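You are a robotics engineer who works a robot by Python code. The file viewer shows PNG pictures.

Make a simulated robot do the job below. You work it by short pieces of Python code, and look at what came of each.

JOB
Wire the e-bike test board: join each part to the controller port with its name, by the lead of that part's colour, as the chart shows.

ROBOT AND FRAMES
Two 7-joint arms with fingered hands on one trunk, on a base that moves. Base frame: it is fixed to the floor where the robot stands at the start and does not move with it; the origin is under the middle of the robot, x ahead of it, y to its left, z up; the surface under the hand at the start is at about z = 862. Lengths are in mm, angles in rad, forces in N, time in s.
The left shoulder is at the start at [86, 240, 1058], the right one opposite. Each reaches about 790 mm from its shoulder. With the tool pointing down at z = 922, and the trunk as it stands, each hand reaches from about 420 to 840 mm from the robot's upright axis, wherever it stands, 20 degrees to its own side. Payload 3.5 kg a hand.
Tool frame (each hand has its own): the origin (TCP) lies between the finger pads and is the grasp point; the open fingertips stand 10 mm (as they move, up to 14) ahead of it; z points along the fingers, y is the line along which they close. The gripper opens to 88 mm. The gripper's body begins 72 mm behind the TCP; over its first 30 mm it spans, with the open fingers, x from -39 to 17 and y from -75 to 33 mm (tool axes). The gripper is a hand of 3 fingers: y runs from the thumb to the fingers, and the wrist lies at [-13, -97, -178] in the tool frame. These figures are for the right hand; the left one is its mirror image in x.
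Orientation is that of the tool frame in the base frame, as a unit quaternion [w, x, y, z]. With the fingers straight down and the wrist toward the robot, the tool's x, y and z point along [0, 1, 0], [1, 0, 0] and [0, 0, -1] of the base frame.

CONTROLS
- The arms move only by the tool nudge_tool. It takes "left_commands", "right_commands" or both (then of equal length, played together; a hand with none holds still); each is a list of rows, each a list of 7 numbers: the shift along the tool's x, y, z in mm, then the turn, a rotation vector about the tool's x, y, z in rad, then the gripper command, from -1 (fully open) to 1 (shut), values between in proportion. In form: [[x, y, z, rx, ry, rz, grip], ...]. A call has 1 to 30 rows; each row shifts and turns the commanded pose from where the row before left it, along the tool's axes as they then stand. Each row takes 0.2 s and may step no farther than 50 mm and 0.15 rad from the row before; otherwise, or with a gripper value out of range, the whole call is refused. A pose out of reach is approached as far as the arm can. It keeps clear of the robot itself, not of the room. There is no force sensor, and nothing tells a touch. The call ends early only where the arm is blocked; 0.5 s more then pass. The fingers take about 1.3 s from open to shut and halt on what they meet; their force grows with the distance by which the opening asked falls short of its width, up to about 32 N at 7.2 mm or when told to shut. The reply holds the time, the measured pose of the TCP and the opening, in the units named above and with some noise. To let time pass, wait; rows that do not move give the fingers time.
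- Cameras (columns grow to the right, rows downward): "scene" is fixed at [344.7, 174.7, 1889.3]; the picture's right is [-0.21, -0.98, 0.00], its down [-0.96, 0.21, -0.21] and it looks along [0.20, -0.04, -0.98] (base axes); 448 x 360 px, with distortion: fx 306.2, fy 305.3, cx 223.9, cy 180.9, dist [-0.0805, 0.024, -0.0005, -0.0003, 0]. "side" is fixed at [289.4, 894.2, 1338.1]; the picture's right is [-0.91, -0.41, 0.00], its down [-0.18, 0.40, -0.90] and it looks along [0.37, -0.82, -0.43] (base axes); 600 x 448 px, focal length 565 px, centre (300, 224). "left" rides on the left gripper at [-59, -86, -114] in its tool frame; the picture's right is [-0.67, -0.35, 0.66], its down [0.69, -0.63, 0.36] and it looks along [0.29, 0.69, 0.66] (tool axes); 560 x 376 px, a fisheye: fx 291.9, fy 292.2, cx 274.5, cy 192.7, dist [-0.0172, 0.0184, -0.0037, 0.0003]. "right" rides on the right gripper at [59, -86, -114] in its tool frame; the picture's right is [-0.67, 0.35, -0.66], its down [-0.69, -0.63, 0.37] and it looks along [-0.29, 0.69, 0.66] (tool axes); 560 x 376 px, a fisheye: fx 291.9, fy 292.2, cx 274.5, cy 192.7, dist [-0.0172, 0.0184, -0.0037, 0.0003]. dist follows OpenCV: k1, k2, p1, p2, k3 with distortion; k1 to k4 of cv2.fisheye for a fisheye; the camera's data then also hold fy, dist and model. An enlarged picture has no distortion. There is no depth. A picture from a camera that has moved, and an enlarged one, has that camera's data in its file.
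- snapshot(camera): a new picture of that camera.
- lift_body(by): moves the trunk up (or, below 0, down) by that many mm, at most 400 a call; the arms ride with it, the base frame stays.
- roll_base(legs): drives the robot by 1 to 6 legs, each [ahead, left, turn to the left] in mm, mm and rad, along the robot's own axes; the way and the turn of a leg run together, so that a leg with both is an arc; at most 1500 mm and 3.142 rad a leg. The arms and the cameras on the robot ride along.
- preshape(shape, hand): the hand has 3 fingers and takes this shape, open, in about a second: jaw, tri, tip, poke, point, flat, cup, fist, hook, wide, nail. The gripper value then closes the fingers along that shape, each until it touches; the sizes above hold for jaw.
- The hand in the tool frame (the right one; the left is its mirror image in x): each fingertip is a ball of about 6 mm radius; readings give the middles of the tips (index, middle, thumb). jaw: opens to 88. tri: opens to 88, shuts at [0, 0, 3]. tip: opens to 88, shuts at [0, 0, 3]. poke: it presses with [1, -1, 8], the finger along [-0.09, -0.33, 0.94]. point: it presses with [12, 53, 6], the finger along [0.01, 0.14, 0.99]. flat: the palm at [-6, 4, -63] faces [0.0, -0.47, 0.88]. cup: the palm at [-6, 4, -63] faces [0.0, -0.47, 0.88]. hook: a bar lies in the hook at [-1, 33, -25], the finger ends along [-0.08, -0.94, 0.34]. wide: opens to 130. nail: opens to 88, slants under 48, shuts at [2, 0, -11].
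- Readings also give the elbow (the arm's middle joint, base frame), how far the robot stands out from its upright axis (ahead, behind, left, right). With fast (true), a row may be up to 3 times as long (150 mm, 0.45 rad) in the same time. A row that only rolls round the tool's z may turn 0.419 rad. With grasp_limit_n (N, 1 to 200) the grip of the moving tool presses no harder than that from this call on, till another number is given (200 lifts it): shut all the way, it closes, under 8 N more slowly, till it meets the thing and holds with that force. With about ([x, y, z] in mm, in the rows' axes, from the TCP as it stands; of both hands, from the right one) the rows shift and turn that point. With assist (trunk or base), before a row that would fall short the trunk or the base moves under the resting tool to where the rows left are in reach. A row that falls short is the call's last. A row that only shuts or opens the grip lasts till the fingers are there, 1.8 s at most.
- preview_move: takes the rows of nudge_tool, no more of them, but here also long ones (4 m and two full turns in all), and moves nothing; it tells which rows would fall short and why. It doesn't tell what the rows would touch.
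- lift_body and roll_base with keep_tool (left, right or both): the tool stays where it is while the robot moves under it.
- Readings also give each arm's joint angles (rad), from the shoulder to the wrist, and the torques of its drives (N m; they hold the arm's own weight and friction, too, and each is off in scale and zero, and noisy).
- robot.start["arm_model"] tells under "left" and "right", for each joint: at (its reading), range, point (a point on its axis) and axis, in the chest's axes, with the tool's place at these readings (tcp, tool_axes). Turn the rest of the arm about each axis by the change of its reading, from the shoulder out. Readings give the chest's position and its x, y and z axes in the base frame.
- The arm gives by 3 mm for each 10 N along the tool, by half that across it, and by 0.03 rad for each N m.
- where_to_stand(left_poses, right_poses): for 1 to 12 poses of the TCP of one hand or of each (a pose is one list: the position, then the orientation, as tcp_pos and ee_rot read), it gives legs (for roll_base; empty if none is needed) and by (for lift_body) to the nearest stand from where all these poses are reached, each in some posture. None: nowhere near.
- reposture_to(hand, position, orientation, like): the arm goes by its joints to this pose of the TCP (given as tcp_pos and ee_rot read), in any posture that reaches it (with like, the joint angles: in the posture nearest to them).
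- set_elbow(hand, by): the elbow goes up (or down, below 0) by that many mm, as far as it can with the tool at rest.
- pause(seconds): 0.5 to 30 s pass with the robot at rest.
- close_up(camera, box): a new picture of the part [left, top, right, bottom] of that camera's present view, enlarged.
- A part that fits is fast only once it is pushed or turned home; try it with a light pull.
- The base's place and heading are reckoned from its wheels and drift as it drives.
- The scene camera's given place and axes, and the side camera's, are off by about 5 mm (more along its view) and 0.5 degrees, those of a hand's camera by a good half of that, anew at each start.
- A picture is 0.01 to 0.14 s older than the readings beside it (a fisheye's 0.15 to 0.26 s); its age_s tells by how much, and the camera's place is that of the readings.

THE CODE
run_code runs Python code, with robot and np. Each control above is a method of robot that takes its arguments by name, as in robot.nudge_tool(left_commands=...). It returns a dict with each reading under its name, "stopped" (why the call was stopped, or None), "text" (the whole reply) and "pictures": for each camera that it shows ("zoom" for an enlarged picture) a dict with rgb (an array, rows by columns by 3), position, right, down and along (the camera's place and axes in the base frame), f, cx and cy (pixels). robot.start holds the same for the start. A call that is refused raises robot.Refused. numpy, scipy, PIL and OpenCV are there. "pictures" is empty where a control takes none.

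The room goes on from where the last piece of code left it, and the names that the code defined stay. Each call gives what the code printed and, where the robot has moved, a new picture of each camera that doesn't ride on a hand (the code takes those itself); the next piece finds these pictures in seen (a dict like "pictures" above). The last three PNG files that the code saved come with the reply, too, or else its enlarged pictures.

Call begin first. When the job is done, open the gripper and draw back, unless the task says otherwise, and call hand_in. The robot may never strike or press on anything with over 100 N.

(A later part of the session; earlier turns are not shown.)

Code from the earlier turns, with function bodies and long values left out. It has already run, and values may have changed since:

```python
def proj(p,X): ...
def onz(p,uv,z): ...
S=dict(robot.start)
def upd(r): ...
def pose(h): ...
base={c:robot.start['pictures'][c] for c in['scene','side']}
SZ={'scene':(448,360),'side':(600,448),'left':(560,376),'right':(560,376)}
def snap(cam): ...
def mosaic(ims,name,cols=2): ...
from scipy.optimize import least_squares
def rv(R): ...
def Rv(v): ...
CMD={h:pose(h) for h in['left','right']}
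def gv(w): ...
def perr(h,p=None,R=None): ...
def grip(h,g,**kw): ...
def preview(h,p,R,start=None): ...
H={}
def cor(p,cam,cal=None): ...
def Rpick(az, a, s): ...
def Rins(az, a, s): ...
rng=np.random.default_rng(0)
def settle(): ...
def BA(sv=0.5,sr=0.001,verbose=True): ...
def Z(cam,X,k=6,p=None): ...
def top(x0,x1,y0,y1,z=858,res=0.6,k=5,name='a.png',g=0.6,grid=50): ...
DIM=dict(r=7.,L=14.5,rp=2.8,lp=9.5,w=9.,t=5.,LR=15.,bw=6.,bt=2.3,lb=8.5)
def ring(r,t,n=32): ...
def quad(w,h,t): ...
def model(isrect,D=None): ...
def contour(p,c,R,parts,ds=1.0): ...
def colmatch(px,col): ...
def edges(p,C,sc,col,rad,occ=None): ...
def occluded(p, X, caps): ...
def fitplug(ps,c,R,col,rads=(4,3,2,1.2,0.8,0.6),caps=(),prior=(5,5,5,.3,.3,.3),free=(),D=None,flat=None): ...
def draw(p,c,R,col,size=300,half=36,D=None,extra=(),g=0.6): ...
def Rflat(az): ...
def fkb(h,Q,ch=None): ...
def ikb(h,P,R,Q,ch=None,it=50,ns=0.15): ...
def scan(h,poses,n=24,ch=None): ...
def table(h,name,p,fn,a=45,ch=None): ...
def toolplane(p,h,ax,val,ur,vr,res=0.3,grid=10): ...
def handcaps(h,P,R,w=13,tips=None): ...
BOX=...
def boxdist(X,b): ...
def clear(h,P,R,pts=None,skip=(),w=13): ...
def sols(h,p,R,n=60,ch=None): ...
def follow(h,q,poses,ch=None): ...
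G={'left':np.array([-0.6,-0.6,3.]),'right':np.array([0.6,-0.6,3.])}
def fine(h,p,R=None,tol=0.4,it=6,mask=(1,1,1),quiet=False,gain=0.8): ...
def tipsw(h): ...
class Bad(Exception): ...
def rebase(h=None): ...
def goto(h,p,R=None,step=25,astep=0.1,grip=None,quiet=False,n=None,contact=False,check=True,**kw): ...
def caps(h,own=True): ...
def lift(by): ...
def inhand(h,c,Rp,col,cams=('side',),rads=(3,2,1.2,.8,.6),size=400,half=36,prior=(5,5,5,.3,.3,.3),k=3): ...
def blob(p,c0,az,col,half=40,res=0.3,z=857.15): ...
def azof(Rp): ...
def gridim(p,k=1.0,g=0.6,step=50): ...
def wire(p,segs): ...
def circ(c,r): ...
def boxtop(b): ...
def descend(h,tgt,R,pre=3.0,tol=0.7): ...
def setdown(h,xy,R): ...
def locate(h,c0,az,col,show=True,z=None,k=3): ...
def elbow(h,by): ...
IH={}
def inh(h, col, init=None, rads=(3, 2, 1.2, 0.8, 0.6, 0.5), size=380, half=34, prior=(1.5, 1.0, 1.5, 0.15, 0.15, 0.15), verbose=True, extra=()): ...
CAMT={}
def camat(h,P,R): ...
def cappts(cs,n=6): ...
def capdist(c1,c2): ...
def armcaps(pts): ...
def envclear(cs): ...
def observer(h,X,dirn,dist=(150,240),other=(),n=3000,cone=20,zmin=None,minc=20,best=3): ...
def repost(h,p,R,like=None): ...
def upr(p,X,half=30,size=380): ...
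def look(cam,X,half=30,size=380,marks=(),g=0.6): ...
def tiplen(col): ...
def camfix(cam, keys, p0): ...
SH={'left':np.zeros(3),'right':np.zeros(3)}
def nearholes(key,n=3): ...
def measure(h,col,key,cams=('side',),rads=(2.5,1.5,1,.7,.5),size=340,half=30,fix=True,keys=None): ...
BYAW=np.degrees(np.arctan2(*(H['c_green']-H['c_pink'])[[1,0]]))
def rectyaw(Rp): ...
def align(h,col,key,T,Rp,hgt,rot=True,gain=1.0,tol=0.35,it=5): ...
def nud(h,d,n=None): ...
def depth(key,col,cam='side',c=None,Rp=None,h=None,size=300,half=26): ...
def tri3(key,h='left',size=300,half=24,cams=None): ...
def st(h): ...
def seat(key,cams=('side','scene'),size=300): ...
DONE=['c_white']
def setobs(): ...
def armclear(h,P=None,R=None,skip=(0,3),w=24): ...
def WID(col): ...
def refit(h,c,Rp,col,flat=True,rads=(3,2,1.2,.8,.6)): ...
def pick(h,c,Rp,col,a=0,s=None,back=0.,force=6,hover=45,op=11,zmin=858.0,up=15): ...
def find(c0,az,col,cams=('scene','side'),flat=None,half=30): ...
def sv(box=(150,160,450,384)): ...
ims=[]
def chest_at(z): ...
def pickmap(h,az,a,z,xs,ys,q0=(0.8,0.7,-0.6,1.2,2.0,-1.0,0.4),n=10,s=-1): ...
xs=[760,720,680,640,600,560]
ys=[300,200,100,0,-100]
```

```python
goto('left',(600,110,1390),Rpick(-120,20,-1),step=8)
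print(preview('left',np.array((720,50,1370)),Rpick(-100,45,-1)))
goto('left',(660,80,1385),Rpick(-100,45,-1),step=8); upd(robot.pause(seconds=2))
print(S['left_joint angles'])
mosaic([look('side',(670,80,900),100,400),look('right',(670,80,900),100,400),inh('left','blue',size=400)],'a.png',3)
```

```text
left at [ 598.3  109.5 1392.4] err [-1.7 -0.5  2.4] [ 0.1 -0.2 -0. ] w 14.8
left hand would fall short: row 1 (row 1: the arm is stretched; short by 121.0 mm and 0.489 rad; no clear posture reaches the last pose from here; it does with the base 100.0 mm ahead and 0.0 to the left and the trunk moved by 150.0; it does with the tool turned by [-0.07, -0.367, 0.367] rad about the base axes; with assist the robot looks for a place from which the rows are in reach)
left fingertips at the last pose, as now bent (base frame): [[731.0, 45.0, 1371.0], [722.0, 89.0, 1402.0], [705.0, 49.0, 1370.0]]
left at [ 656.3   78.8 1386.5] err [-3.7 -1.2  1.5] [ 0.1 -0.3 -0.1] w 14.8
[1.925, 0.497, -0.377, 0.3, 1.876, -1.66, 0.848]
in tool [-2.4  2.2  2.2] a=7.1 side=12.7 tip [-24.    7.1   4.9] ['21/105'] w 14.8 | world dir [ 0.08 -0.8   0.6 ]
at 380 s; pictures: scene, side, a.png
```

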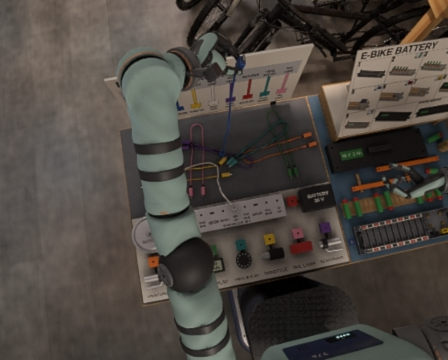

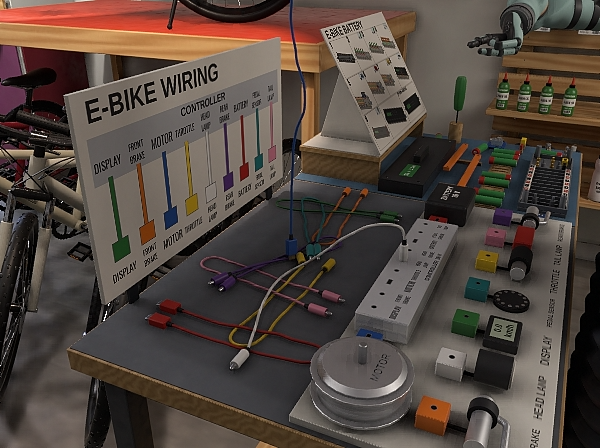

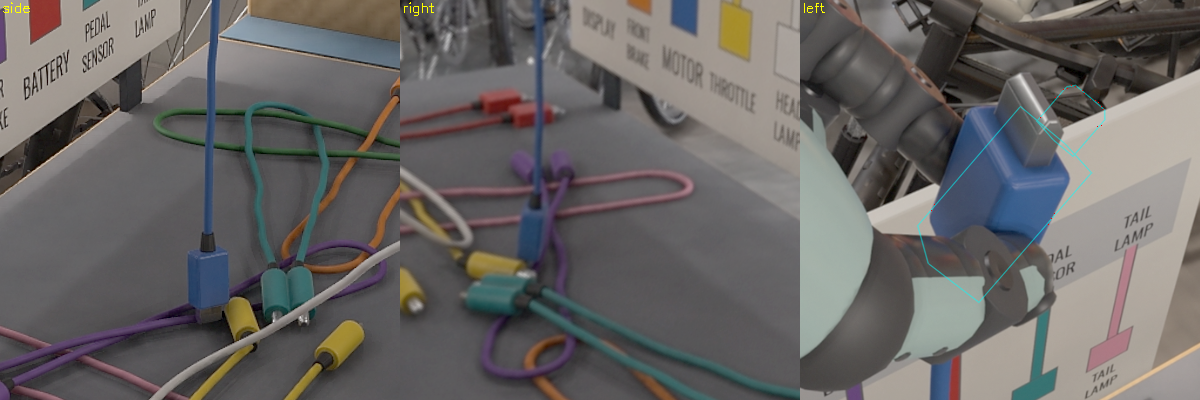

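```python
def lift(by,keep=None):
    r=upd(robot.lift_body(by=by,**({'keep_tool':keep} if keep else {}))); rebase(); print('trunk',S['chest position'],S['trunk travel left (down, up)'],pose('left')[0],pose('right')[0])
lift(110,'both')
goto('left',(708,60,1378),Rpick(-100,45,-1),step=6); upd(robot.pause(seconds=3)); ims=[look('side',(710,80,880),90,350)]
goto('left',(708,60,1355),step=5); ims.append(look('side',(710,80,880),90,350))
goto('left',(712,150,1290),Rpick(-95,30,-1),step=8); ims.append(look('side',(710,100,880),90,350))
goto('left',(712,230,1200),Rpick(-95,20,-1),step=8); ims.append(look('side',(710,120,880),90,350))
mosaic(ims,'a.png',4)
```

```text
trunk [-24.2, -2.1, 1336.3] [-412.0, 43.0] [ 658.    80.5 1385.3] [ 429.1 -260.  1167.3]
Traceback (most recent call last):
  File "code60", line 4, in <module>
    goto('left',(708,60,1378),Rpick(-100,45,-1),step=6); upd(robot.pause(seconds=3)); ims=[look('side',(710,80,880),90,350)]
    ~~~~^^^^^^^^^^^^^^^^^^^^^^^^^^^^^^^^^^^^^^^^^^^^^^^
  File "code20", line 11, in goto
    if not t.startswith('every row'): raise Bad(t)
                                      ^^^^^^^^^^^^
Bad: left hand would fall short: row 5, 6, 7, 8, 9, 10 (row 5: the arm is stretched; short by 3.0 mm and 0.0 rad; no clear posture reaches the last pose from here; it does with the base 100.0 mm ahead and 0.0 to the left; it does with the tool turned by [-0.07, -0.367, 0.367] rad about the base axes; with assist the robot looks for a place from which the rows are in reach)
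left fingertips at the last pose, as now bent (base frame): [[721.0, 54.0, 1378.0], [712.0, 98.0, 1410.0], [695.0, 59.0, 1379.0]]
at 382 s; pictures: scene, side
```

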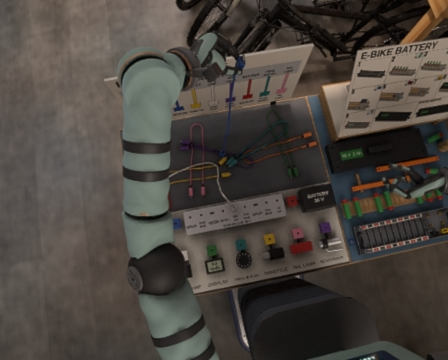

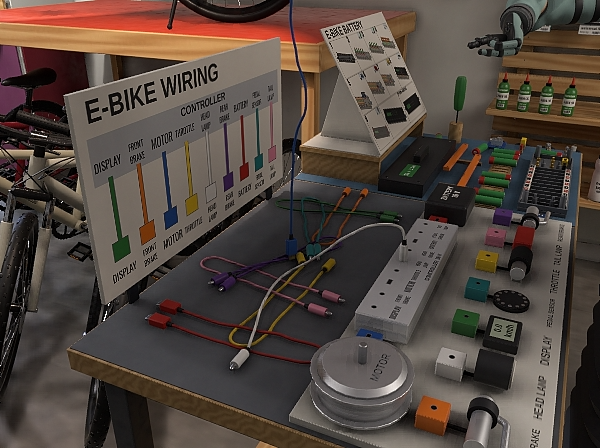

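```python
goto('left',(670,70,1382),Rpick(-65,45,-1),step=6,astep=0.06)
goto('left',(718,55,1378),step=4); upd(robot.pause(seconds=3)); ims=[look('side',(710,80,880),90,350)]
goto('left',(718,58,1352),step=5); ims.append(look('side',(710,80,880),90,350))
goto('left',(718,150,1290),Rpick(-75,30,-1),step=8); ims.append(look('side',(710,100,880),90,350))
goto('left',(715,230,1200),Rpick(-80,20,-1),step=8); ims.append(look('side',(710,120,880),90,350))
mosaic(ims,'a.png',4)
```

```text
left at [ 669.8   67.7 1383.3] err [-0.2 -2.3  1.3] [-0.1  0.4  0.4] w 16.7
left at [ 719.6   52.8 1379.6] err [ 1.6 -2.2  1.6] [-0.1  0.4  0.2] w 16.8
left at [ 716.8   56.9 1353.6] err [-1.2 -1.1  1.6] [-0.1  0.4  0.3] w 15.4
left at [ 717.7  148.7 1290.9] err [-0.3 -1.3  0.9] [0.  0.4 0.2] w 15.4
left at [ 713.2  229.6 1202. ] err [-1.8 -0.4  2. ] [-0.3  0.4  0.1] w 15.4
at 400 s; pictures: scene, side, a.png
```

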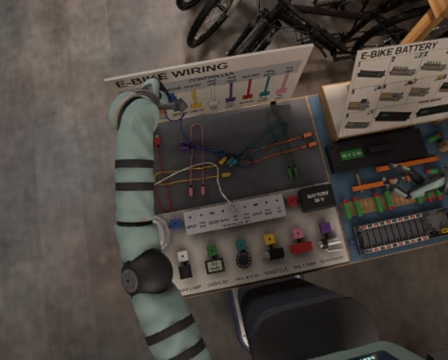

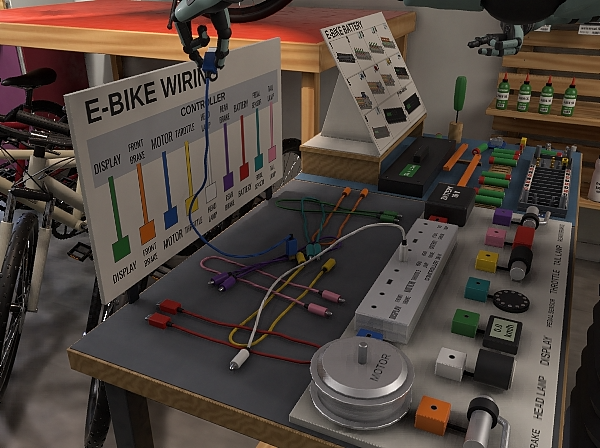

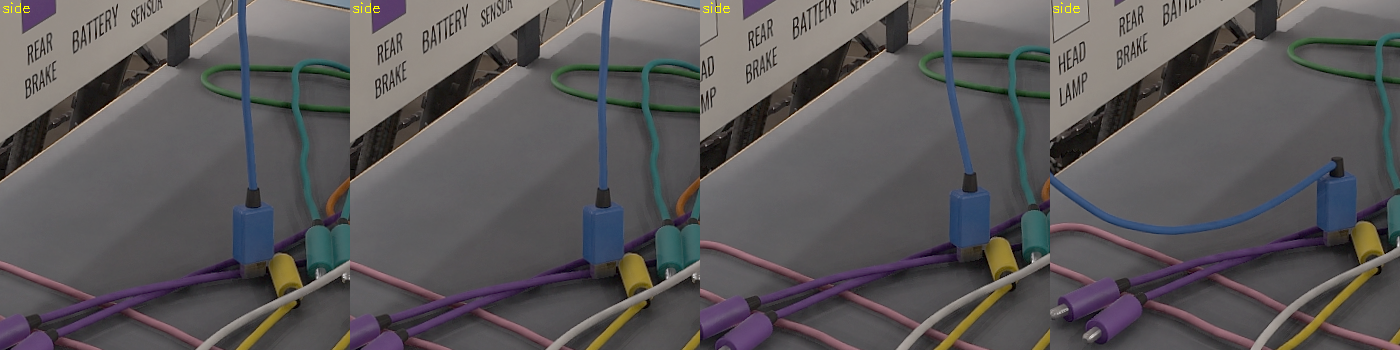

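```python
X=onz(cor(base['side'],'side'),(291,256),851); print(X)
mosaic([look('side',X+[0,0,20],35,450),look('right',X+[0,0,20],35,450),look('scene',X+[0,0,20],35,450)],'a.png',3)
```

```text
[656.36 101.09 851.  ]
at 401 s; pictures: a.png
```

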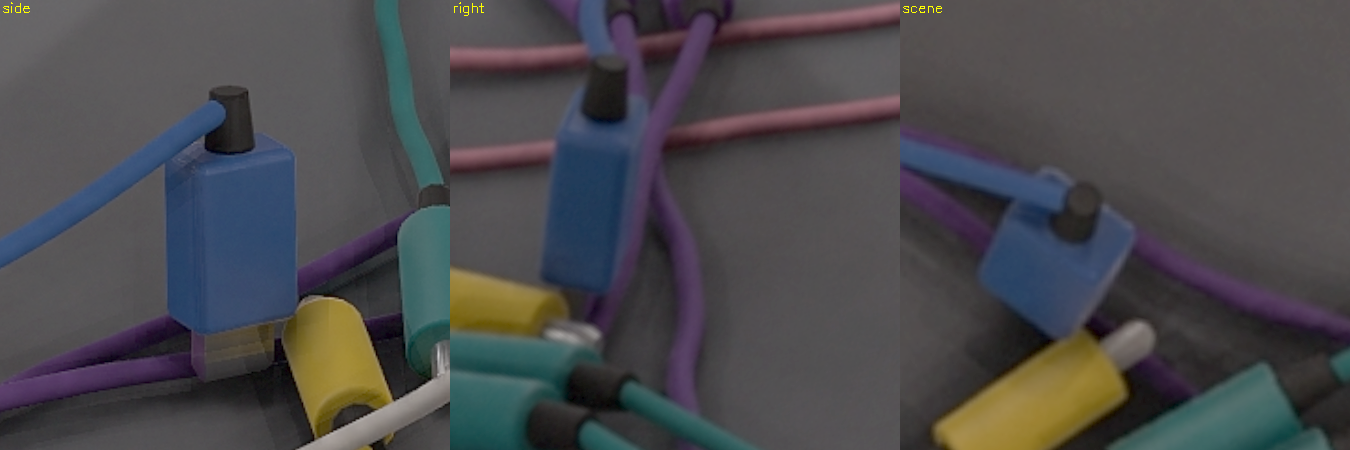

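```python
goto('left',(660,260,1150),Rpick(-85,10,-1),step=10)
lift(-230,'both')
goto('left',(690,330,1000),Rpick(-85,10,-1),step=10)
goto('left',(715,288,920),Rpick(-80,0,-1),step=10); settle()
mosaic([look('left',(715,288,865),80,450),look('side',(700,250,870),130,450)],'a.png')
```

```text
left at [ 658.5  258.3 1150.6] err [-1.5 -1.7  0.6] [-0.2  0.5  0.3] w 15.4
trunk [31.4, -0.2, 1104.7] [-182.0, 273.0] [ 658.1  257.5 1152.8] [ 428.7 -260.1 1169.8]
left at [691.5 330.9 999.4] err [ 1.5  0.9 -0.6] [ 0.1 -0.   0.2] w 15.4
left at [716.  289.6 918.1] err [ 1.   1.6 -1.9] [-0.2 -0.3 -0.2] w 15.4
at 415 s; pictures: scene, side, a.png
```

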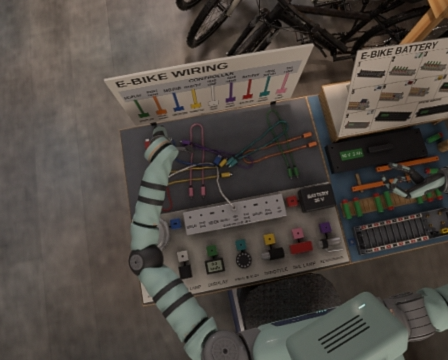

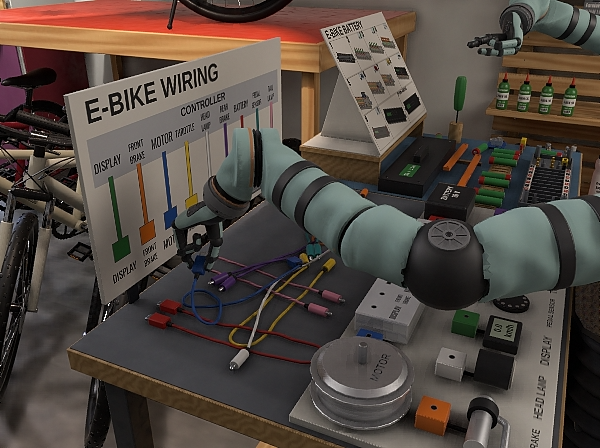

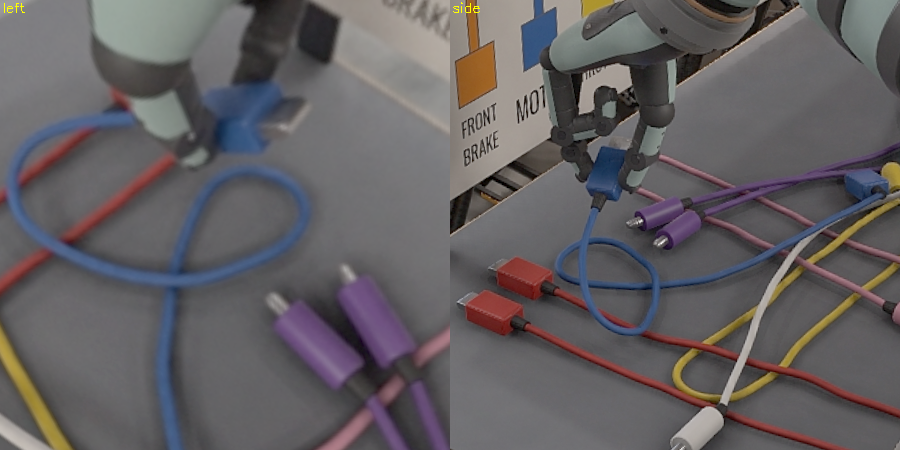

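```python
goto('left',(735,200,930),Rpick(-85,0,-1),step=10)
goto('left',(725,90,900),Rpick(-90,0,-1),step=10); settle()
a=look('left',(725,90,865),70,350)
goto('left',(725,90,875),step=5)
def setdown(h,xy,R,col='white',z=860.8):
    goto(h,(xy[0],xy[1],z+8),R,step=8,quiet=True,contact=True)
    goto(h,CMD[h][0]+[0,0,z-pose(h)[0][2]],contact=True,quiet=True,step=3); print('set',pose(h)[0])
    grip(h,gv(WID(col)+11)); goto(h,CMD[h][0]+[0,0,35],step=10,quiet=True); settle()
setdown('left',(725,90),Rpick(-90,0,-1),'blue')
mosaic([a,look('left',(725,90,857),70,350),look('side',(700,150,857),130,350)],'a.png',3)
```

```text
left at [736.6 200.1 928.7] err [ 1.6  0.1 -1.3] [ 0.2 -0.5  0.2] w 15.4
left at [727.7  90.6 898.7] err [ 2.7  0.6 -1.3] [ 0.3 -0.3 -0.2] w 15.4
left at [726.3  91.2 873.1] err [ 1.3  1.2 -1.9] [ 0.2 -0.3 -0.2] w 15.4
set [726.2  92.7 862.1]
at 427 s; pictures: scene, side, a.png
```

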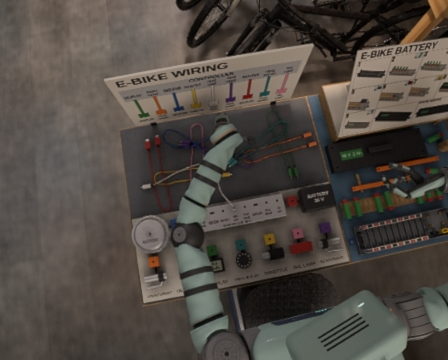

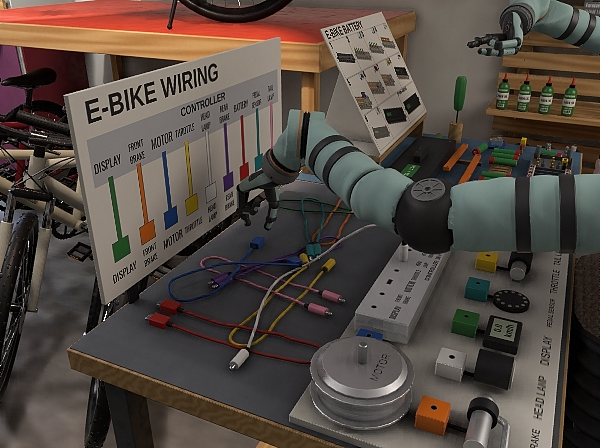

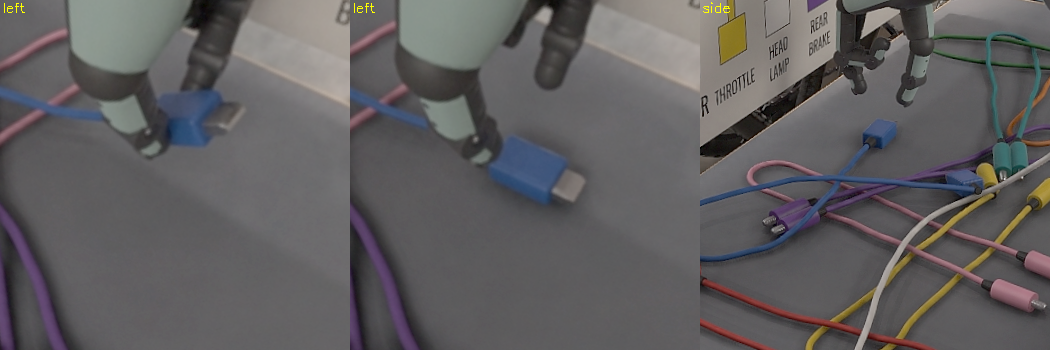

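```python
def predclear(h,p,R,skip=(0,3)):
    Q,e,m,pts=ikb(h,np.array([p],float),R[None],np.array([S[h+'_joint angles']]),it=20,ns=0)
    caps_=handcaps(h,p,R,24)[6:]+armcaps(pts[0]); out=[]
    for i,(a,b,r) in enumerate(caps_):
        X=a+np.linspace(0,1,14)[:,None]*(b-a)
        for k,bx in BOX.items():
            if k=='table' and i<5: continue
            out.append((round(float(boxdist(X,bx).min()-r),1),['m','m','m','palm','palm','wrist','cam','fore','upper','wr2'][i],k))
    return sorted(out)[:3],round(float(m[0]),2),round(float(e[0]),1)
def pick(h,c,Rp,col,a=0,s=None,back=0.,force=6,hover=70,op=11,zmin=858.0,up=15,el=60,minc=0,flat=True):
    s=s or (-1 if h=='left' else 1); R=Rpick(azof(Rp),a,s)
    def target(c,Rp):
        g=c-back*Rp[:,0]; g[2]=max(g[2]+0.3,zmin); return g-R@G[h]
    grip(h,gv(WID(col)+op))
    goto(h,target(c,Rp)+[0,0,hover],R,quiet=True)
    if el and a>20: upd(robot.set_elbow(hand=h,by=el))
    pc=predclear(h,target(c,Rp),R); print(pc,S[h+'_elbow'])
    if pc[0][0][0]<minc: raise Bad('clearance')
    goto(h,target(c,Rp)+[0,0,9],R,step=10,quiet=True); settle(); pc=predclear(h,target(c,Rp),R); print(pc,S[h+'_elbow'])
    if pc[0][0][0]<minc-5: raise Bad('clearance')
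    c,Rp,im=refit(h,c,Rp,col,flat=flat); descend(h,target(c,Rp),R)
    grip(h,1,grasp_limit_n=force); upd(robot.pause(seconds=1.0)); P,RR=pose(h); IH[h]=(RR.T@(c-P),RR.T@Rp); w0=S[h+'_grip_width']
    goto(h,CMD[h][0]+[0,0,3],quiet=True,contact=True); settle(); goto(h,CMD[h][0]+[0,0,up-3],step=6,quiet=True); settle(); print('w',w0,S[h+'_grip_width'])
    return [im,inh(h,col,size=300)]
BOX['arch_w']=([450,110,0],[560,140,960])
c,Rp,ims=find((725,88),-95,'blue',cams=('left','side'),flat=856.3)
ims+=pick('left',c,Rp,'blue',a=52,back=3,force=10); mosaic(ims,'a.png',4)
```

```text
found blue [728.9  91.2 856.3] az -84.8 pitch -0.2 roll -12.7 ['65/115', '28/69']
([(34.2, 'fore', 'motor'), (35.1, 'upper', 'motor'), (35.3, 'fore', 'ctrl')], 0.91, 0.0) [355.7, 363.6, 1040.2]
([(33.2, 'fore', 'motor'), (33.6, 'upper', 'motor'), (34.5, 'fore', 'ctrl')], 0.91, 0.0) [352.0, 346.0, 1003.7]
refit [1.  0.4 0. ] -86.8 ['67/106']
down: off [0.3 0.  0.4] cmd [-1.1 -2.6  1.5] tips z [857.5 858.6]
w 10.5 12.3
in tool [1.1 2.9 7.7] a=52.1 side=-0.9 tip [-12.6   2.6  25.4] ['41/103'] w 12.3 | world dir [ 0.07 -1.   -0.01]
at 441 s; pictures: scene, side, a.png
```

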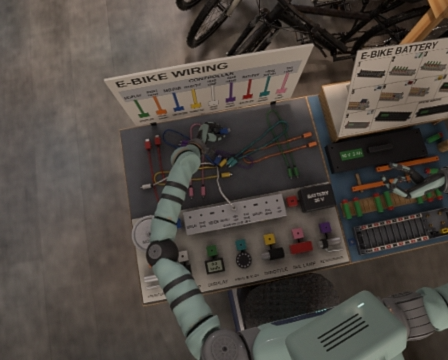

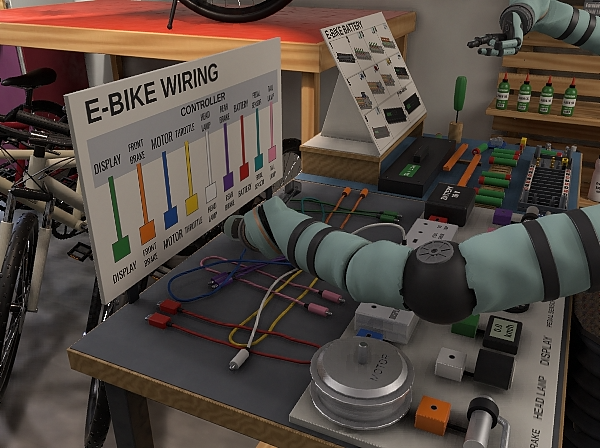

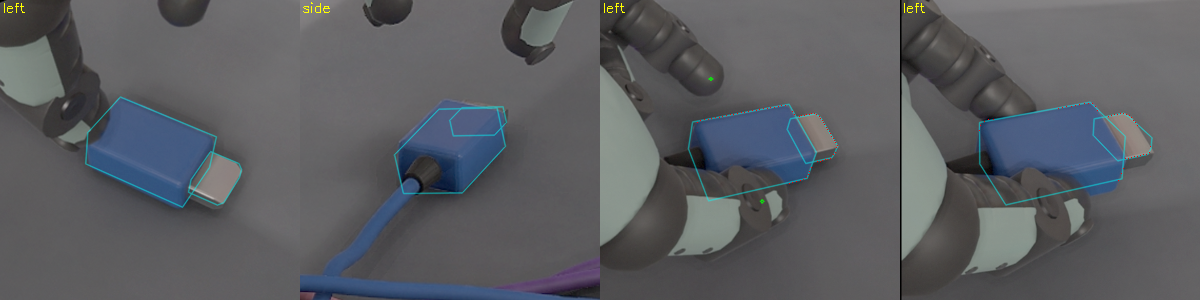

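```python
import inspect
def fitplug(ps,c,R,col,rads=(4,3,2,1.2,0.8,0.6),caps=(),prior=(5,5,5,.3,.3,.3),free=(),D=None,flat=None,tip=None):
    isrect=col in('blue','red'); D=dict(D or DIM); c=np.array(c,float); c0=c.copy();R0=R.copy(); parts=model(isrect,D); V=np.vstack(parts)
    for rad in rads:
        data=[]
        for p in ps:
            C,sc,_=contour(p,c,R,parts); d,w=edges(p,C,sc,col,rad)
            off=np.r_[0,np.cumsum([len(v) for v in parts])][C[:,0].astype(int)]; X=V[off+C[:,1].astype(int)]*(1-C[:,3:4])+V[off+C[:,2].astype(int)]*C[:,3:4]; Xw=X@R.T+c
            if len(caps): w=w*~occluded(p,Xw,caps)
            if tip is not None: w=w*(Xw[:,2]>tip[2]+0.7)
            data.append((p,X,proj(p,Xw)+C[:,6:8]*d[:,None],C[:,6:8],w,sc))
        un=lambda x:(c+x[:3],R@Rv(x[3:6]*[isrect,1,1]))
        def res(x,raw=False):
            cc,RR=un(x); out=[]
            for p,X,q,n,w,sc in data:
                e=((proj(p,X@RR.T+cc)-q)*n).sum(1)/sc; s=0.1+0.2*rad
                out.append(e if raw else np.sign(e)*np.sqrt(w*np.log1p((e/s)**2))*s/0.15)
            if raw: return out
            ex=[(cc[2]-flat)/0.02,RR[2,0]/0.002,RR[2,1]/0.002*isrect] if flat is not None else []
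            if tip is not None: ex=list(((cc+RR[:,0]*(tip[2]-1-cc[2])/RR[2,0])-tip)[:2]/0.08)
            return np.r_[np.concatenate(out),np.r_[cc-c0,rv(R0.T@RR)]/prior,x[3]*(not isrect),ex]
        s=least_squares(res,np.zeros(6),x_scale=[1,1,1,.05,.05,.05],max_nfev=12); es=res(s.x,True); c,R=un(s.x)
    info=[]
    for e,dt in zip(es,data):
        good=(dt[4]>0.3)&(np.abs(e)<0.35); dt[0]['pts']=dt[2][good]; info.append('%d/%d'%(good.sum(),len(e)))
    return c,R,info,D
def ihinit(h,a,back=0.,s=None):
    s=s or (-1 if h=='left' else 1); Rt=Rpick(0,a,s).T; IH[h]=(G[h]+back*Rt[:,0],Rt)
ihinit('left',52,4); ims=[inh('left','blue',size=340)]
goto('left',(690,130,960),step=12)
lift(80,'both')
goto('left',(560,190,1020),Rpick(-135,0,-1),step=15,astep=0.08); ims.append(inh('left','blue',size=340))
goto('left',H['c_blue']+[5,0,70],Rins(180+BYAW-90,48,-1),step=15,astep=0.08); settle()
print(S['left_joint angles'],predclear('left',H['c_blue']+[0,0,18],CMD['left'][1]))
ims.append(inh('left','blue',size=340)); P,RR=pose('left'); X=P+RR@IH['left'][0]
ims+=[look('side',X,45,340),look('scene',X,45,340),look('right',X,45,340)]; mosaic(ims,'a.png',3)
```

```text
in tool [0.9 2.8 7.7] a=53.2 side=-0.1 tip [-12.5   2.7  25.6] ['37/100'] w 12.3 | world dir [ 0.09 -1.   -0.02]
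left at [689.3 131.2 957.6] err [-0.7  1.2 -2.4] [ 0.1 -0.1 -0.2] w 12.3
trunk [5.0, -0.4, 1183.1] [-262.0, 193.0] [690.5 131.9 955. ] [ 430.5 -259.3 1168.6]
left at [ 559.2  189.  1021.2] err [-0.8 -1.   1.2] [ 0.1 -0.3 -0.2] w 12.0
in tool [-0.5 -0.2  5.3] a=34.5 side=-1.3 tip [-18.9  -0.7  18. ] ['68/111'] w 12.0 | world dir [-0.6  -0.56 -0.57]
left at [460.1 186.5 967.9] err [-0.3 -2.1  0.8] [-0.  -0.1  0.2] w 12.0
[0.808, 1.396, -0.918, 2.234, 1.244, -0.581, -0.51] ([(14.1, 'm', 'arch_w'), (14.6, 'm', 'arch_w'), (33.1, 'palm', 'arch_w')], 0.36, 0.0)
in tool [-2.4 -1.8  5.1] a=28.6 side=1.1 tip [-22.   -1.4  15.7] ['77/113'] w 12.0 | world dir [-0.33 -0.01 -0.94]
at 453 s; pictures: scene, side, a.png
```

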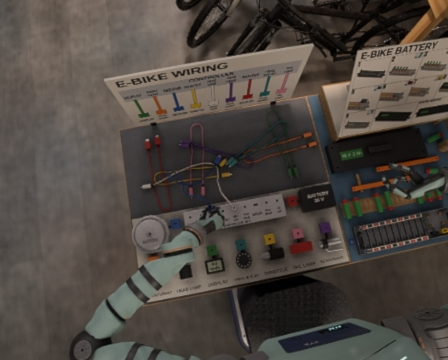

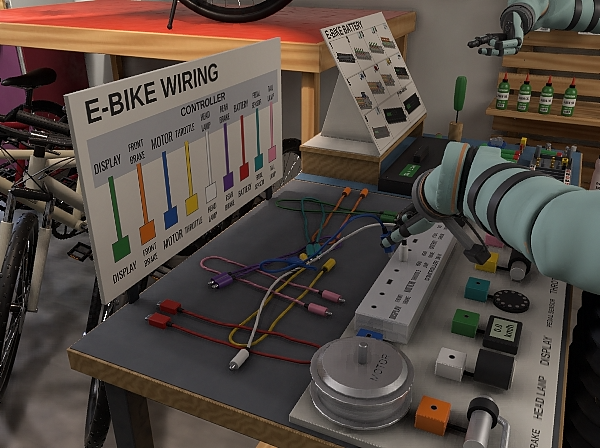

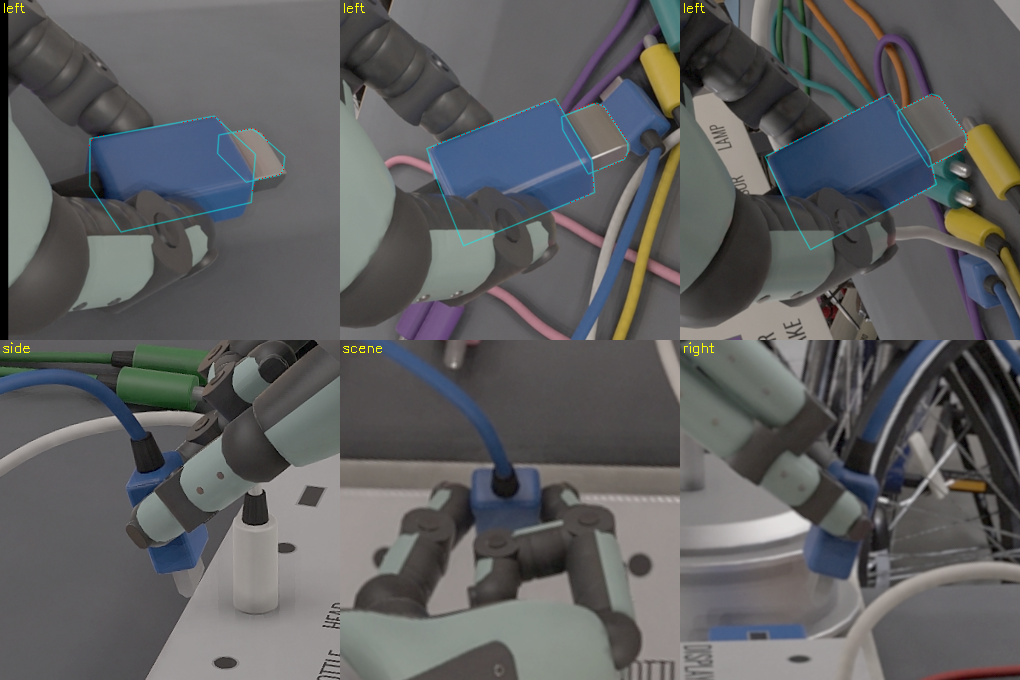

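```python
grip('left',1,grasp_limit_n=18); settle(); del BOX['arch_w']
T,Rp,i1=measure('left','blue','c_blue',size=300)
align('left','blue','c_blue',T,Rp,25); T,Rp,i2=measure('left','blue','c_blue',size=300)
P,RR=pose('left'); print(predclear('left',P-[0,0,34],RR)); mosaic(i1+i2,'a.png',4)
```

```text
tip-hole [-0.05 -0.33 43.53] lean [-17.2  -2. ] ['76/111', '59/97'] a=30.5 ct [-2.4 -1.8  5.4] shift [ 0.3  0.8 -0. ] [3] w 11.4 yaw -0.2
tip-hole [ 0.25 -0.37 24.16] lean [-1.6  0.3] ['78/112', '55/91'] a=29.0 ct [-3.5 -2.   4.9] shift [ 2.2 -0.3  0.2] [3] w 11.4 yaw 1.7
([(6.4, 'cam', 'parts'), (21.9, 'cam', 'socks'), (30.7, 'm', 'c_white')], 0.28, 0.0)
at 459 s; pictures: scene, side, a.png
```

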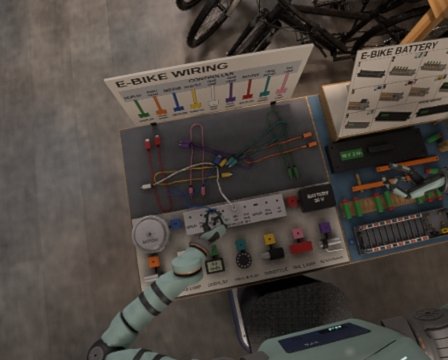

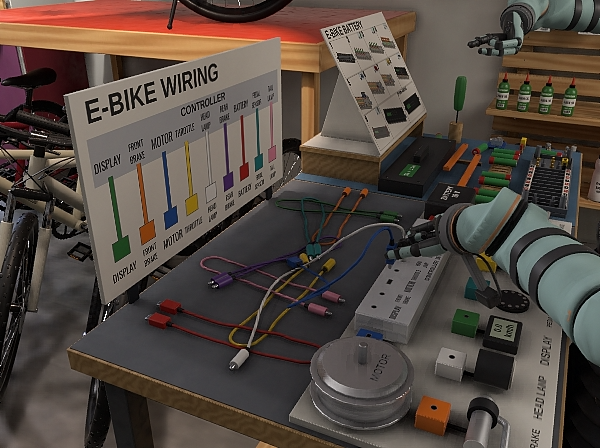

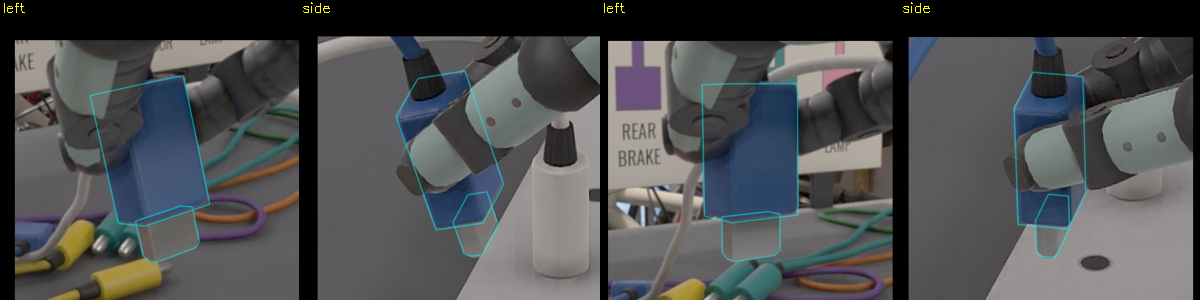

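```python
def fitplug(ps,c,R,col,rads=(4,3,2,1.2,0.8,0.6),caps=(),prior=(5,5,5,.3,.3,.3),free=(),D=None,flat=None,tip=None,sig=None):
    isrect=col in('blue','red'); D=dict(D or DIM); c=np.array(c,float); c0=c.copy();R0=R.copy(); parts=model(isrect,D); V=np.vstack(parts)
    sig=np.array(sig if sig is not None else [1e-3]*len(ps)); tot=np.zeros((len(ps),2)); fi=[i for i in range(len(ps)) if sig[i]>0.01]
    for rad in rads:
        data=[]
        for p in ps:
            C,sc,_=contour(p,c,R,parts); d,w=edges(p,C,sc,col,rad)
            off=np.r_[0,np.cumsum([len(v) for v in parts])][C[:,0].astype(int)]; X=V[off+C[:,1].astype(int)]*(1-C[:,3:4])+V[off+C[:,2].astype(int)]*C[:,3:4]; Xw=X@R.T+c
            if len(caps): w=w*~occluded(p,Xw,caps)
            if tip is not None: w=w*(Xw[:,2]>tip[2]+0.7)
            a=c-p['position']; a/=np.linalg.norm(a); e1=np.cross(a,p['down']); e1/=np.linalg.norm(e1); B=np.c_[e1,np.cross(a,e1)]
            data.append((p,X,proj(p,Xw)+C[:,6:8]*d[:,None],C[:,6:8],w,sc,B))
        un=lambda x:(c+x[:3],R@Rv(x[3:6]*[isrect,1,1]))
        def offs(x):
            o=np.zeros((len(ps),2)); o[fi]=x[6:].reshape(-1,2); return o
        def res(x,raw=False):
            cc,RR=un(x); out=[]; o=offs(x)
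            for i,(p,X,q,n,w,sc,B) in enumerate(data):
                e=((proj(p,X@RR.T+cc-B@o[i])-q)*n).sum(1)/sc; s=0.1+0.2*rad
                out.append(e if raw else np.sign(e)*np.sqrt(w*np.log1p((e/s)**2))*s/0.15)
            if raw: return out
            ex=[(cc[2]-flat)/0.02,RR[2,0]/0.002,RR[2,1]/0.002*isrect] if flat is not None else []
            if tip is not None: ex=list(((cc+RR[:,0]*(tip[2]-1-cc[2])/RR[2,0])-tip)[:2]/0.08)
            return np.r_[np.concatenate(out),np.r_[cc-c0,rv(R0.T@RR)]/prior,x[3]*(not isrect),ex,((tot+o)[fi]/sig[fi,None]).ravel()]
        s=least_squares(res,np.zeros(6+2*len(fi)),x_scale=[1,1,1,.05,.05,.05]+[1]*(2*len(fi)),max_nfev=12); es=res(s.x,True); c,R=un(s.x); o=offs(s.x); tot+=o
        for i in fi: ps[i]['position']=ps[i]['position']+data[i][6]@o[i]; ps[i]['moved']=ps[i].get('moved',0)+data[i][6]@o[i]
    info=[]
    for e,dt in zip(es,data):
        good=(dt[4]>0.3)&(np.abs(e)<0.35); dt[0]['pts']=dt[2][good]; info.append('%d/%d'%(good.sum(),len(e)))
    return c,R,info,D
LAST={}
def measure(h,col,key,cams=('side','scene'),rads=(2.5,1.5,1,.7,.5),size=260,half=28,fix=True,keys=None,inhole=False,guess=None,own=True):
    P,RR=pose(h); ct,Rt=IH[h]; ps=[]; used=[]; sig=[]
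    c0,R0=guess if guess is not None else (P+SH[h]+RR@ct,RR@Rt)
    for cam in ((h,) if own else ())+tuple(cams):
        p0=base[cam] if cam in base else snap(cam); sg=0
        if cam not in base:
            sg=0.7
            if fix and not(inhole and cam!=h):
                s,ks=camfix(cam,keys or [k for k in nearholes(key,6) if k not in DONE and not(inhole and k==key)][:3],p0); used.append(len(ks))
                if s is not None: SH[cam]=s; sg=0.15 if cam==h else 0.06
            elif cam!=h: sg=0.1
        X=c0+7*R0[:,0]; D=np.linalg.norm(X-p0['position']); p=Z(cam,X,k=min(6,SZ[cam][1]/(72*p0['f']/D)),p=p0)
        if cam not in base: p['position']=p['position']+SH[cam]
        ps.append(p); sig.append(sg)
    cs=[(a+SH[h],b+SH[h],r-1.5) for a,b,r in caps(h)]
    c,Rp,info,_=fitplug(ps,c0,R0,col,caps=cs,rads=rads,prior=(2,2,2,.1,.1,.1),sig=sig,tip=H[key] if inhole else None)
    if own: SH[h]=SH[h]+ps[0].get('moved',0)
    IH[h]=(RR.T@(c-P-SH[h]),RR.T@Rp); d=Rp[:,0]; T=c+tiplen(col)*d; dt=IH[h][1][:,0]; LAST.update(c=c,R=Rp,info=info)
    s='tip %s lean %s %s a=%.0f ct %s sh %s%s w %s err %s tq %.1f'%((T-H[key]).round(1),np.degrees(d[:2]).round(1),' '.join(info),np.degrees(np.arctan2(dt[2],abs(dt[0]))),IH[h][0].round(1),SH[h].round(1),used,S[h+'_grip_width'],perr(h)[0].round(1),S[h+'_joint torques'][0])
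    if col in('blue','red'): s+=' yaw %.1f'%rectyaw(Rp)
    print(s); ims=[]
    for p in ps:
        q=upr(p,c+5*d,half*1.3,int(size*1.3)); ims.append(draw(q,c+0*d,Rp,col,size,half,extra=[H[key]]))
    return T,Rp,ims
align('left','blue','c_blue',T,Rp,4); T,Rp,i1=measure('left','blue','c_blue',size=300)
P,RR=pose('left'); cp=P+RR@CAMT['left'][0]; print(cp)
mosaic(i1+[look('side',cp,60,300,marks=[cp]),look('right',cp,60,300,marks=[cp])],'a.png',5)
```

```text
tip [-1.1  0.4  3.2] lean [-0.4 -0.1] 72/113 50/89 13/62 a=29 ct [-3.9  0.1  4.4] sh [1.5 1.5 0. ][2] w 11.4 err [ 0.1 -0.5  1.8] tq 8.7 yaw -0.5
[322.9  280.16 936.06]
at 464 s; pictures: scene, side, a.png
```

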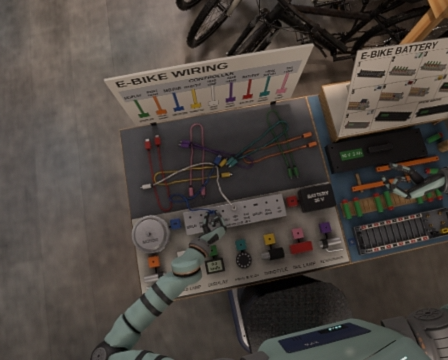

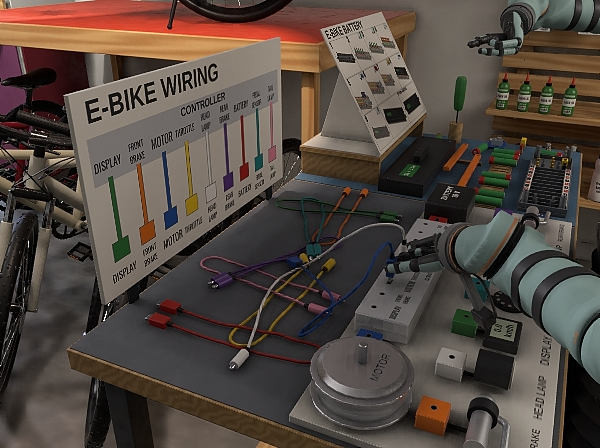

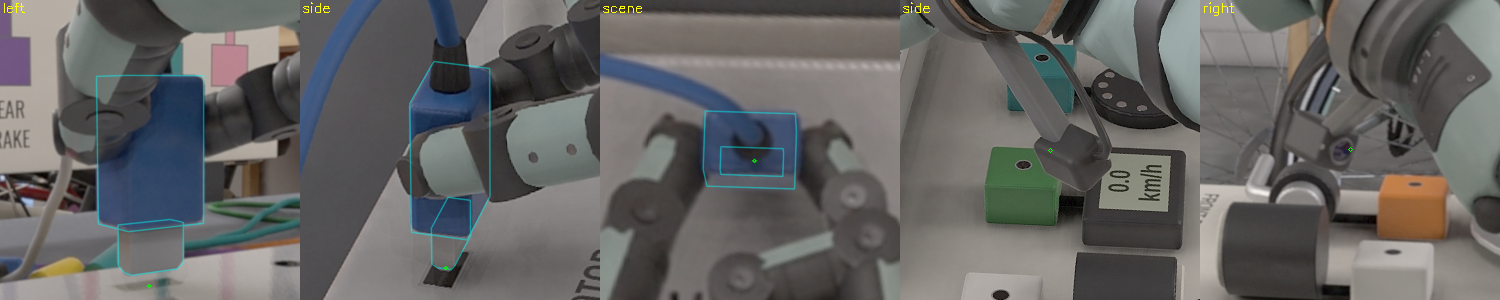

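```python
def hover(h,col,key,T,Rp,hgt=1.8,tol=0.55,n=4,**kw):
    for i in range(n):
        lean=np.degrees(np.linalg.norm(Rp[:2,0])); rot=lean>1.8 or (col in('blue','red') and abs(rectyaw(Rp))>1.5)
        align(h,col,key,T,Rp,hgt+(1.5 if rot else 0),rot=rot,tol=0.3,it=3 if i==0 else 1); T,Rp,ims=measure(h,col,key,**kw)
        if np.linalg.norm((T-H[key])[:2])<tol and np.degrees(np.linalg.norm(Rp[:2,0]))<2.5: break
    return T,Rp,ims
def push(h,col,key,T,Rp,n=9,step=2.3,ff=0.3,emax=6.5,**kw):
    full=tiplen(col)-13.85; zt=pose(h)[1][:,2].copy(); zt[2]=0; zt/=np.linalg.norm(zt); e0=perr(h)[0][2]; allims=[]; dep=H[key][2]-T[2]
    for i in range(n):
        if dep<1.0: d=np.r_[-(T-H[key])[:2]*0.8,-min(3.5,1.8-dep)]
        else:
            lat=np.clip(Rp[:2,0]*15*0.9,-1.5,1.5); big=np.degrees(np.linalg.norm(Rp[:2,0]))>3.5; s=0.7 if big else step
            d=np.r_[lat+zt[:2]*ff*s*(dep<4),-s]
        c=LAST['c']; z0=pose(h)[0]; nud(h,d); mv=pose(h)[0]-z0
        g=c+(mv if dep<0 else [0,0,0.5*mv[2]])
        T,Rp,ims=measure(h,col,key,inhole=dep>1.0,guess=(g,Rp),fix=dep<0,**kw); allims.append(ims); dep=H[key][2]-T[2]
        if dep>full-0.45 or perr(h)[0][2]-e0>emax: break
        if dep<1.0 and i>=3: print('not entering'); break
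    print('depth %.1f of %.1f'%(dep,full)); return T,Rp,allims
T,Rp,i1=hover('left','blue','c_blue',T,Rp)
T,Rp,al=push('left','blue','c_blue',T,Rp,n=5); mosaic(i1+al[1]+al[-2]+al[-1],'a.png',6)
```

```text
tip [ 0.9 -0.7  2.2] lean [-0.4 -0.6] 69/113 52/89 15/62 a=29 ct [-3.8 -2.1  6.9] sh [0.7 0.5 1.2][1] w 11.4 err [-1.1 -1.8  1.8] tq 8.8 yaw -1.1
tip [-2.   0.3  3.3] lean [-0.4 -0.2] 71/113 53/89 18/62 a=29 ct [-4.3  0.3  6. ] sh [1.3 1.3 0.6][1] w 11.4 err [-0.9  0.7  2.7] tq 8.5 yaw -0.6
tip [-0.3  0.8  2.3] lean [-0.5 -0.7] 66/112 50/88 16/62 a=28 ct [-3.9 -2.6  5.2] sh [ 0.7  0.7 -0. ][1] w 11.4 err [ 0.3 -2.2  2.4] tq 8.2 yaw -0.8
tip [ 1.2 -1.6  2.1] lean [-1.   2.2] 75/113 56/91 18/63 a=28 ct [-2.8 -0.7  5.3] sh [0.5 0.4 0.1][1] w 10.2 err [-0.4 -1.3  0.7] tq 8.9 yaw 0.6
tip [-0.  -0.5 -0.7] lean [-2.1  1.6] 71/113 52/91 13/64 a=27 ct [-4.7  0.2  6.5] sh [0.9 0.5 1.2][1] w 10.2 err [-0.6 -0.5  2.6] tq 7.9 yaw 0.7
tip [-0.  -0.1 -1.1] lean [-1.4 -0.2] 72/113 53/90 17/63 a=28 ct [-1.6 -1.7  4.5] sh [ 0.6  0.5 -0.6][] w 11.8 err [-0.5 -1.4  1.5] tq 7.4 yaw 0.7
tip [-0.   0.  -1.7] lean [-1.3  0.2] 51/113 37/90 17/63 a=28 ct [-2.7 -1.   4.6] sh [ 0.8  0.7 -0.6][] w 11.5 err [-0.6 -1.   4.2] tq 6.8 yaw 0.6
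tip [-0.1  0.  -2.8] lean [-2.5  3. ] 47/114 41/93 17/64 a=26 ct [-1.7 -0.3  6.8] sh [ 0.1 -0.4 -0. ][] w 10.9 err [-2.4 -0.3  5. ] tq 5.2 yaw 0.1
tip [-0.2 -0.  -3.3] lean [-2.   2.3] 52/113 41/92 20/64 a=27 ct [-2.5 -0.4  6.2] sh [ 0.  -0.4 -0.1][] w 10.9 err [-1.2 -0.9  5.6] tq 5.4 yaw 0.0
depth 3.3 of 9.0
at 477 s; pictures: scene, side, a.png
```

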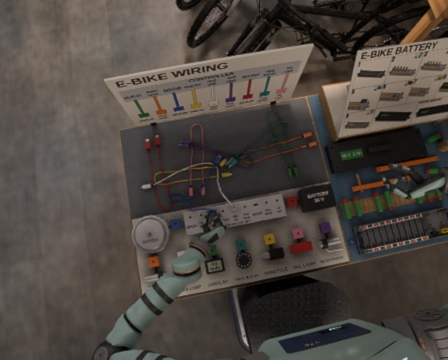

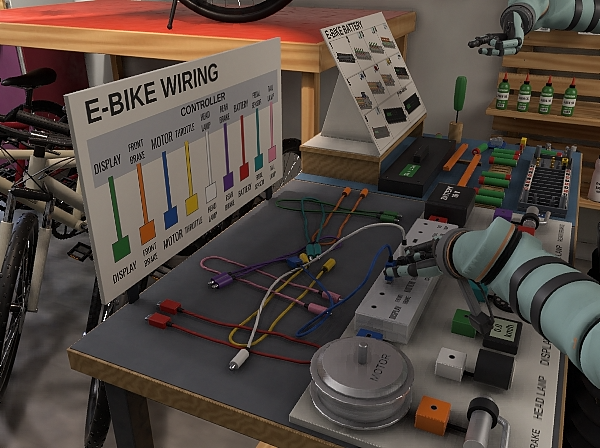

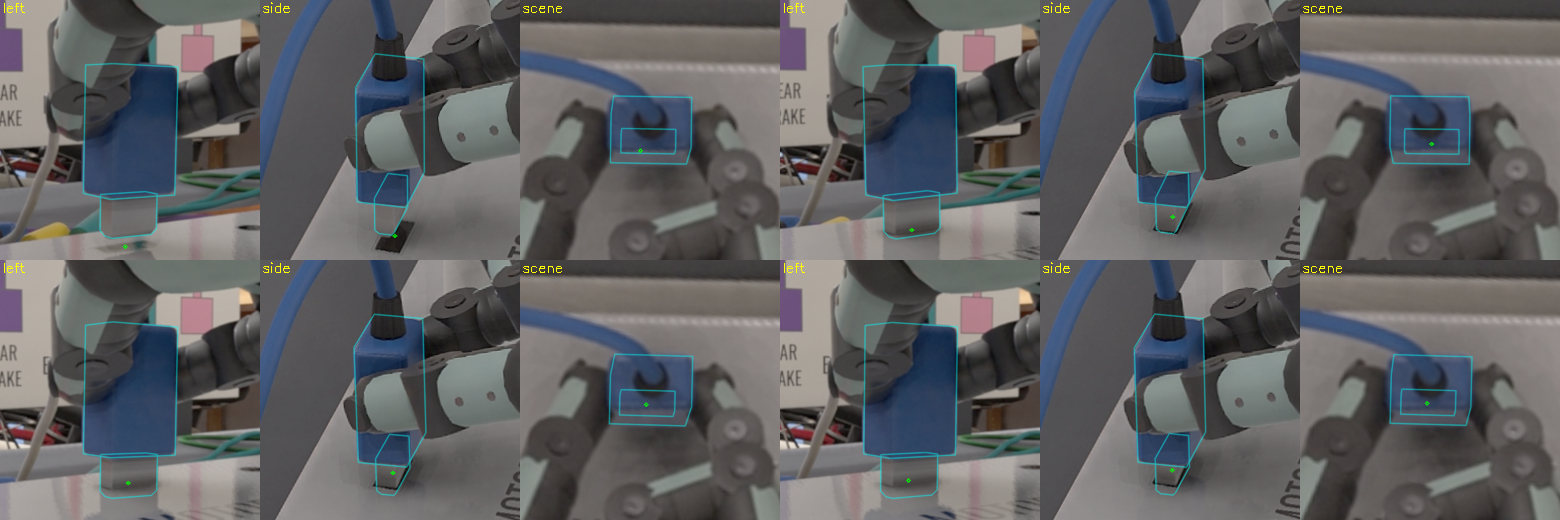

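```python
T,Rp,al=push('left','blue','c_blue',T,Rp,n=6,emax=5,ff=0.1); P,RR=pose('left'); cp=P+RR@CAMT['left'][0]; print(cp)
mosaic(al[-1]+[look('right',cp,50,260,marks=[cp])],'a.png',6)
```

```text
tip [-0.1  0.1 -4.6] lean [-1.3  2.9] 48/113 39/92 18/63 a=27 ct [-0.9  0.6  4.8] sh [ 0.7  0.6 -0.8][] w 10.9 err [-1.5 -1.6  5.3] tq 3.2 yaw -0.3
tip [-0.1  0.1 -5.4] lean [-0.   2.3] 50/113 40/91 18/62 a=28 ct [-1.9  0.   5.4] sh [ 0.4  0.2 -0.5][] w 10.9 err [-1.4 -2.2  7.6] tq 2.2 yaw -0.5
tip [ 0.1 -0.3 -9.1] lean [ 0.4 -2.6] 36/111 32/88 22/62 a=29 ct [-2.1  1.2  4.8] sh [ 1.5  1.7 -0.9][] w 10.9 err [-1.8 -1.5  6.6] tq 3.5 yaw 0.4
depth 9.1 of 9.0
[322.84 281.83 922.85]
at 480 s; pictures: scene, side, a.png
```

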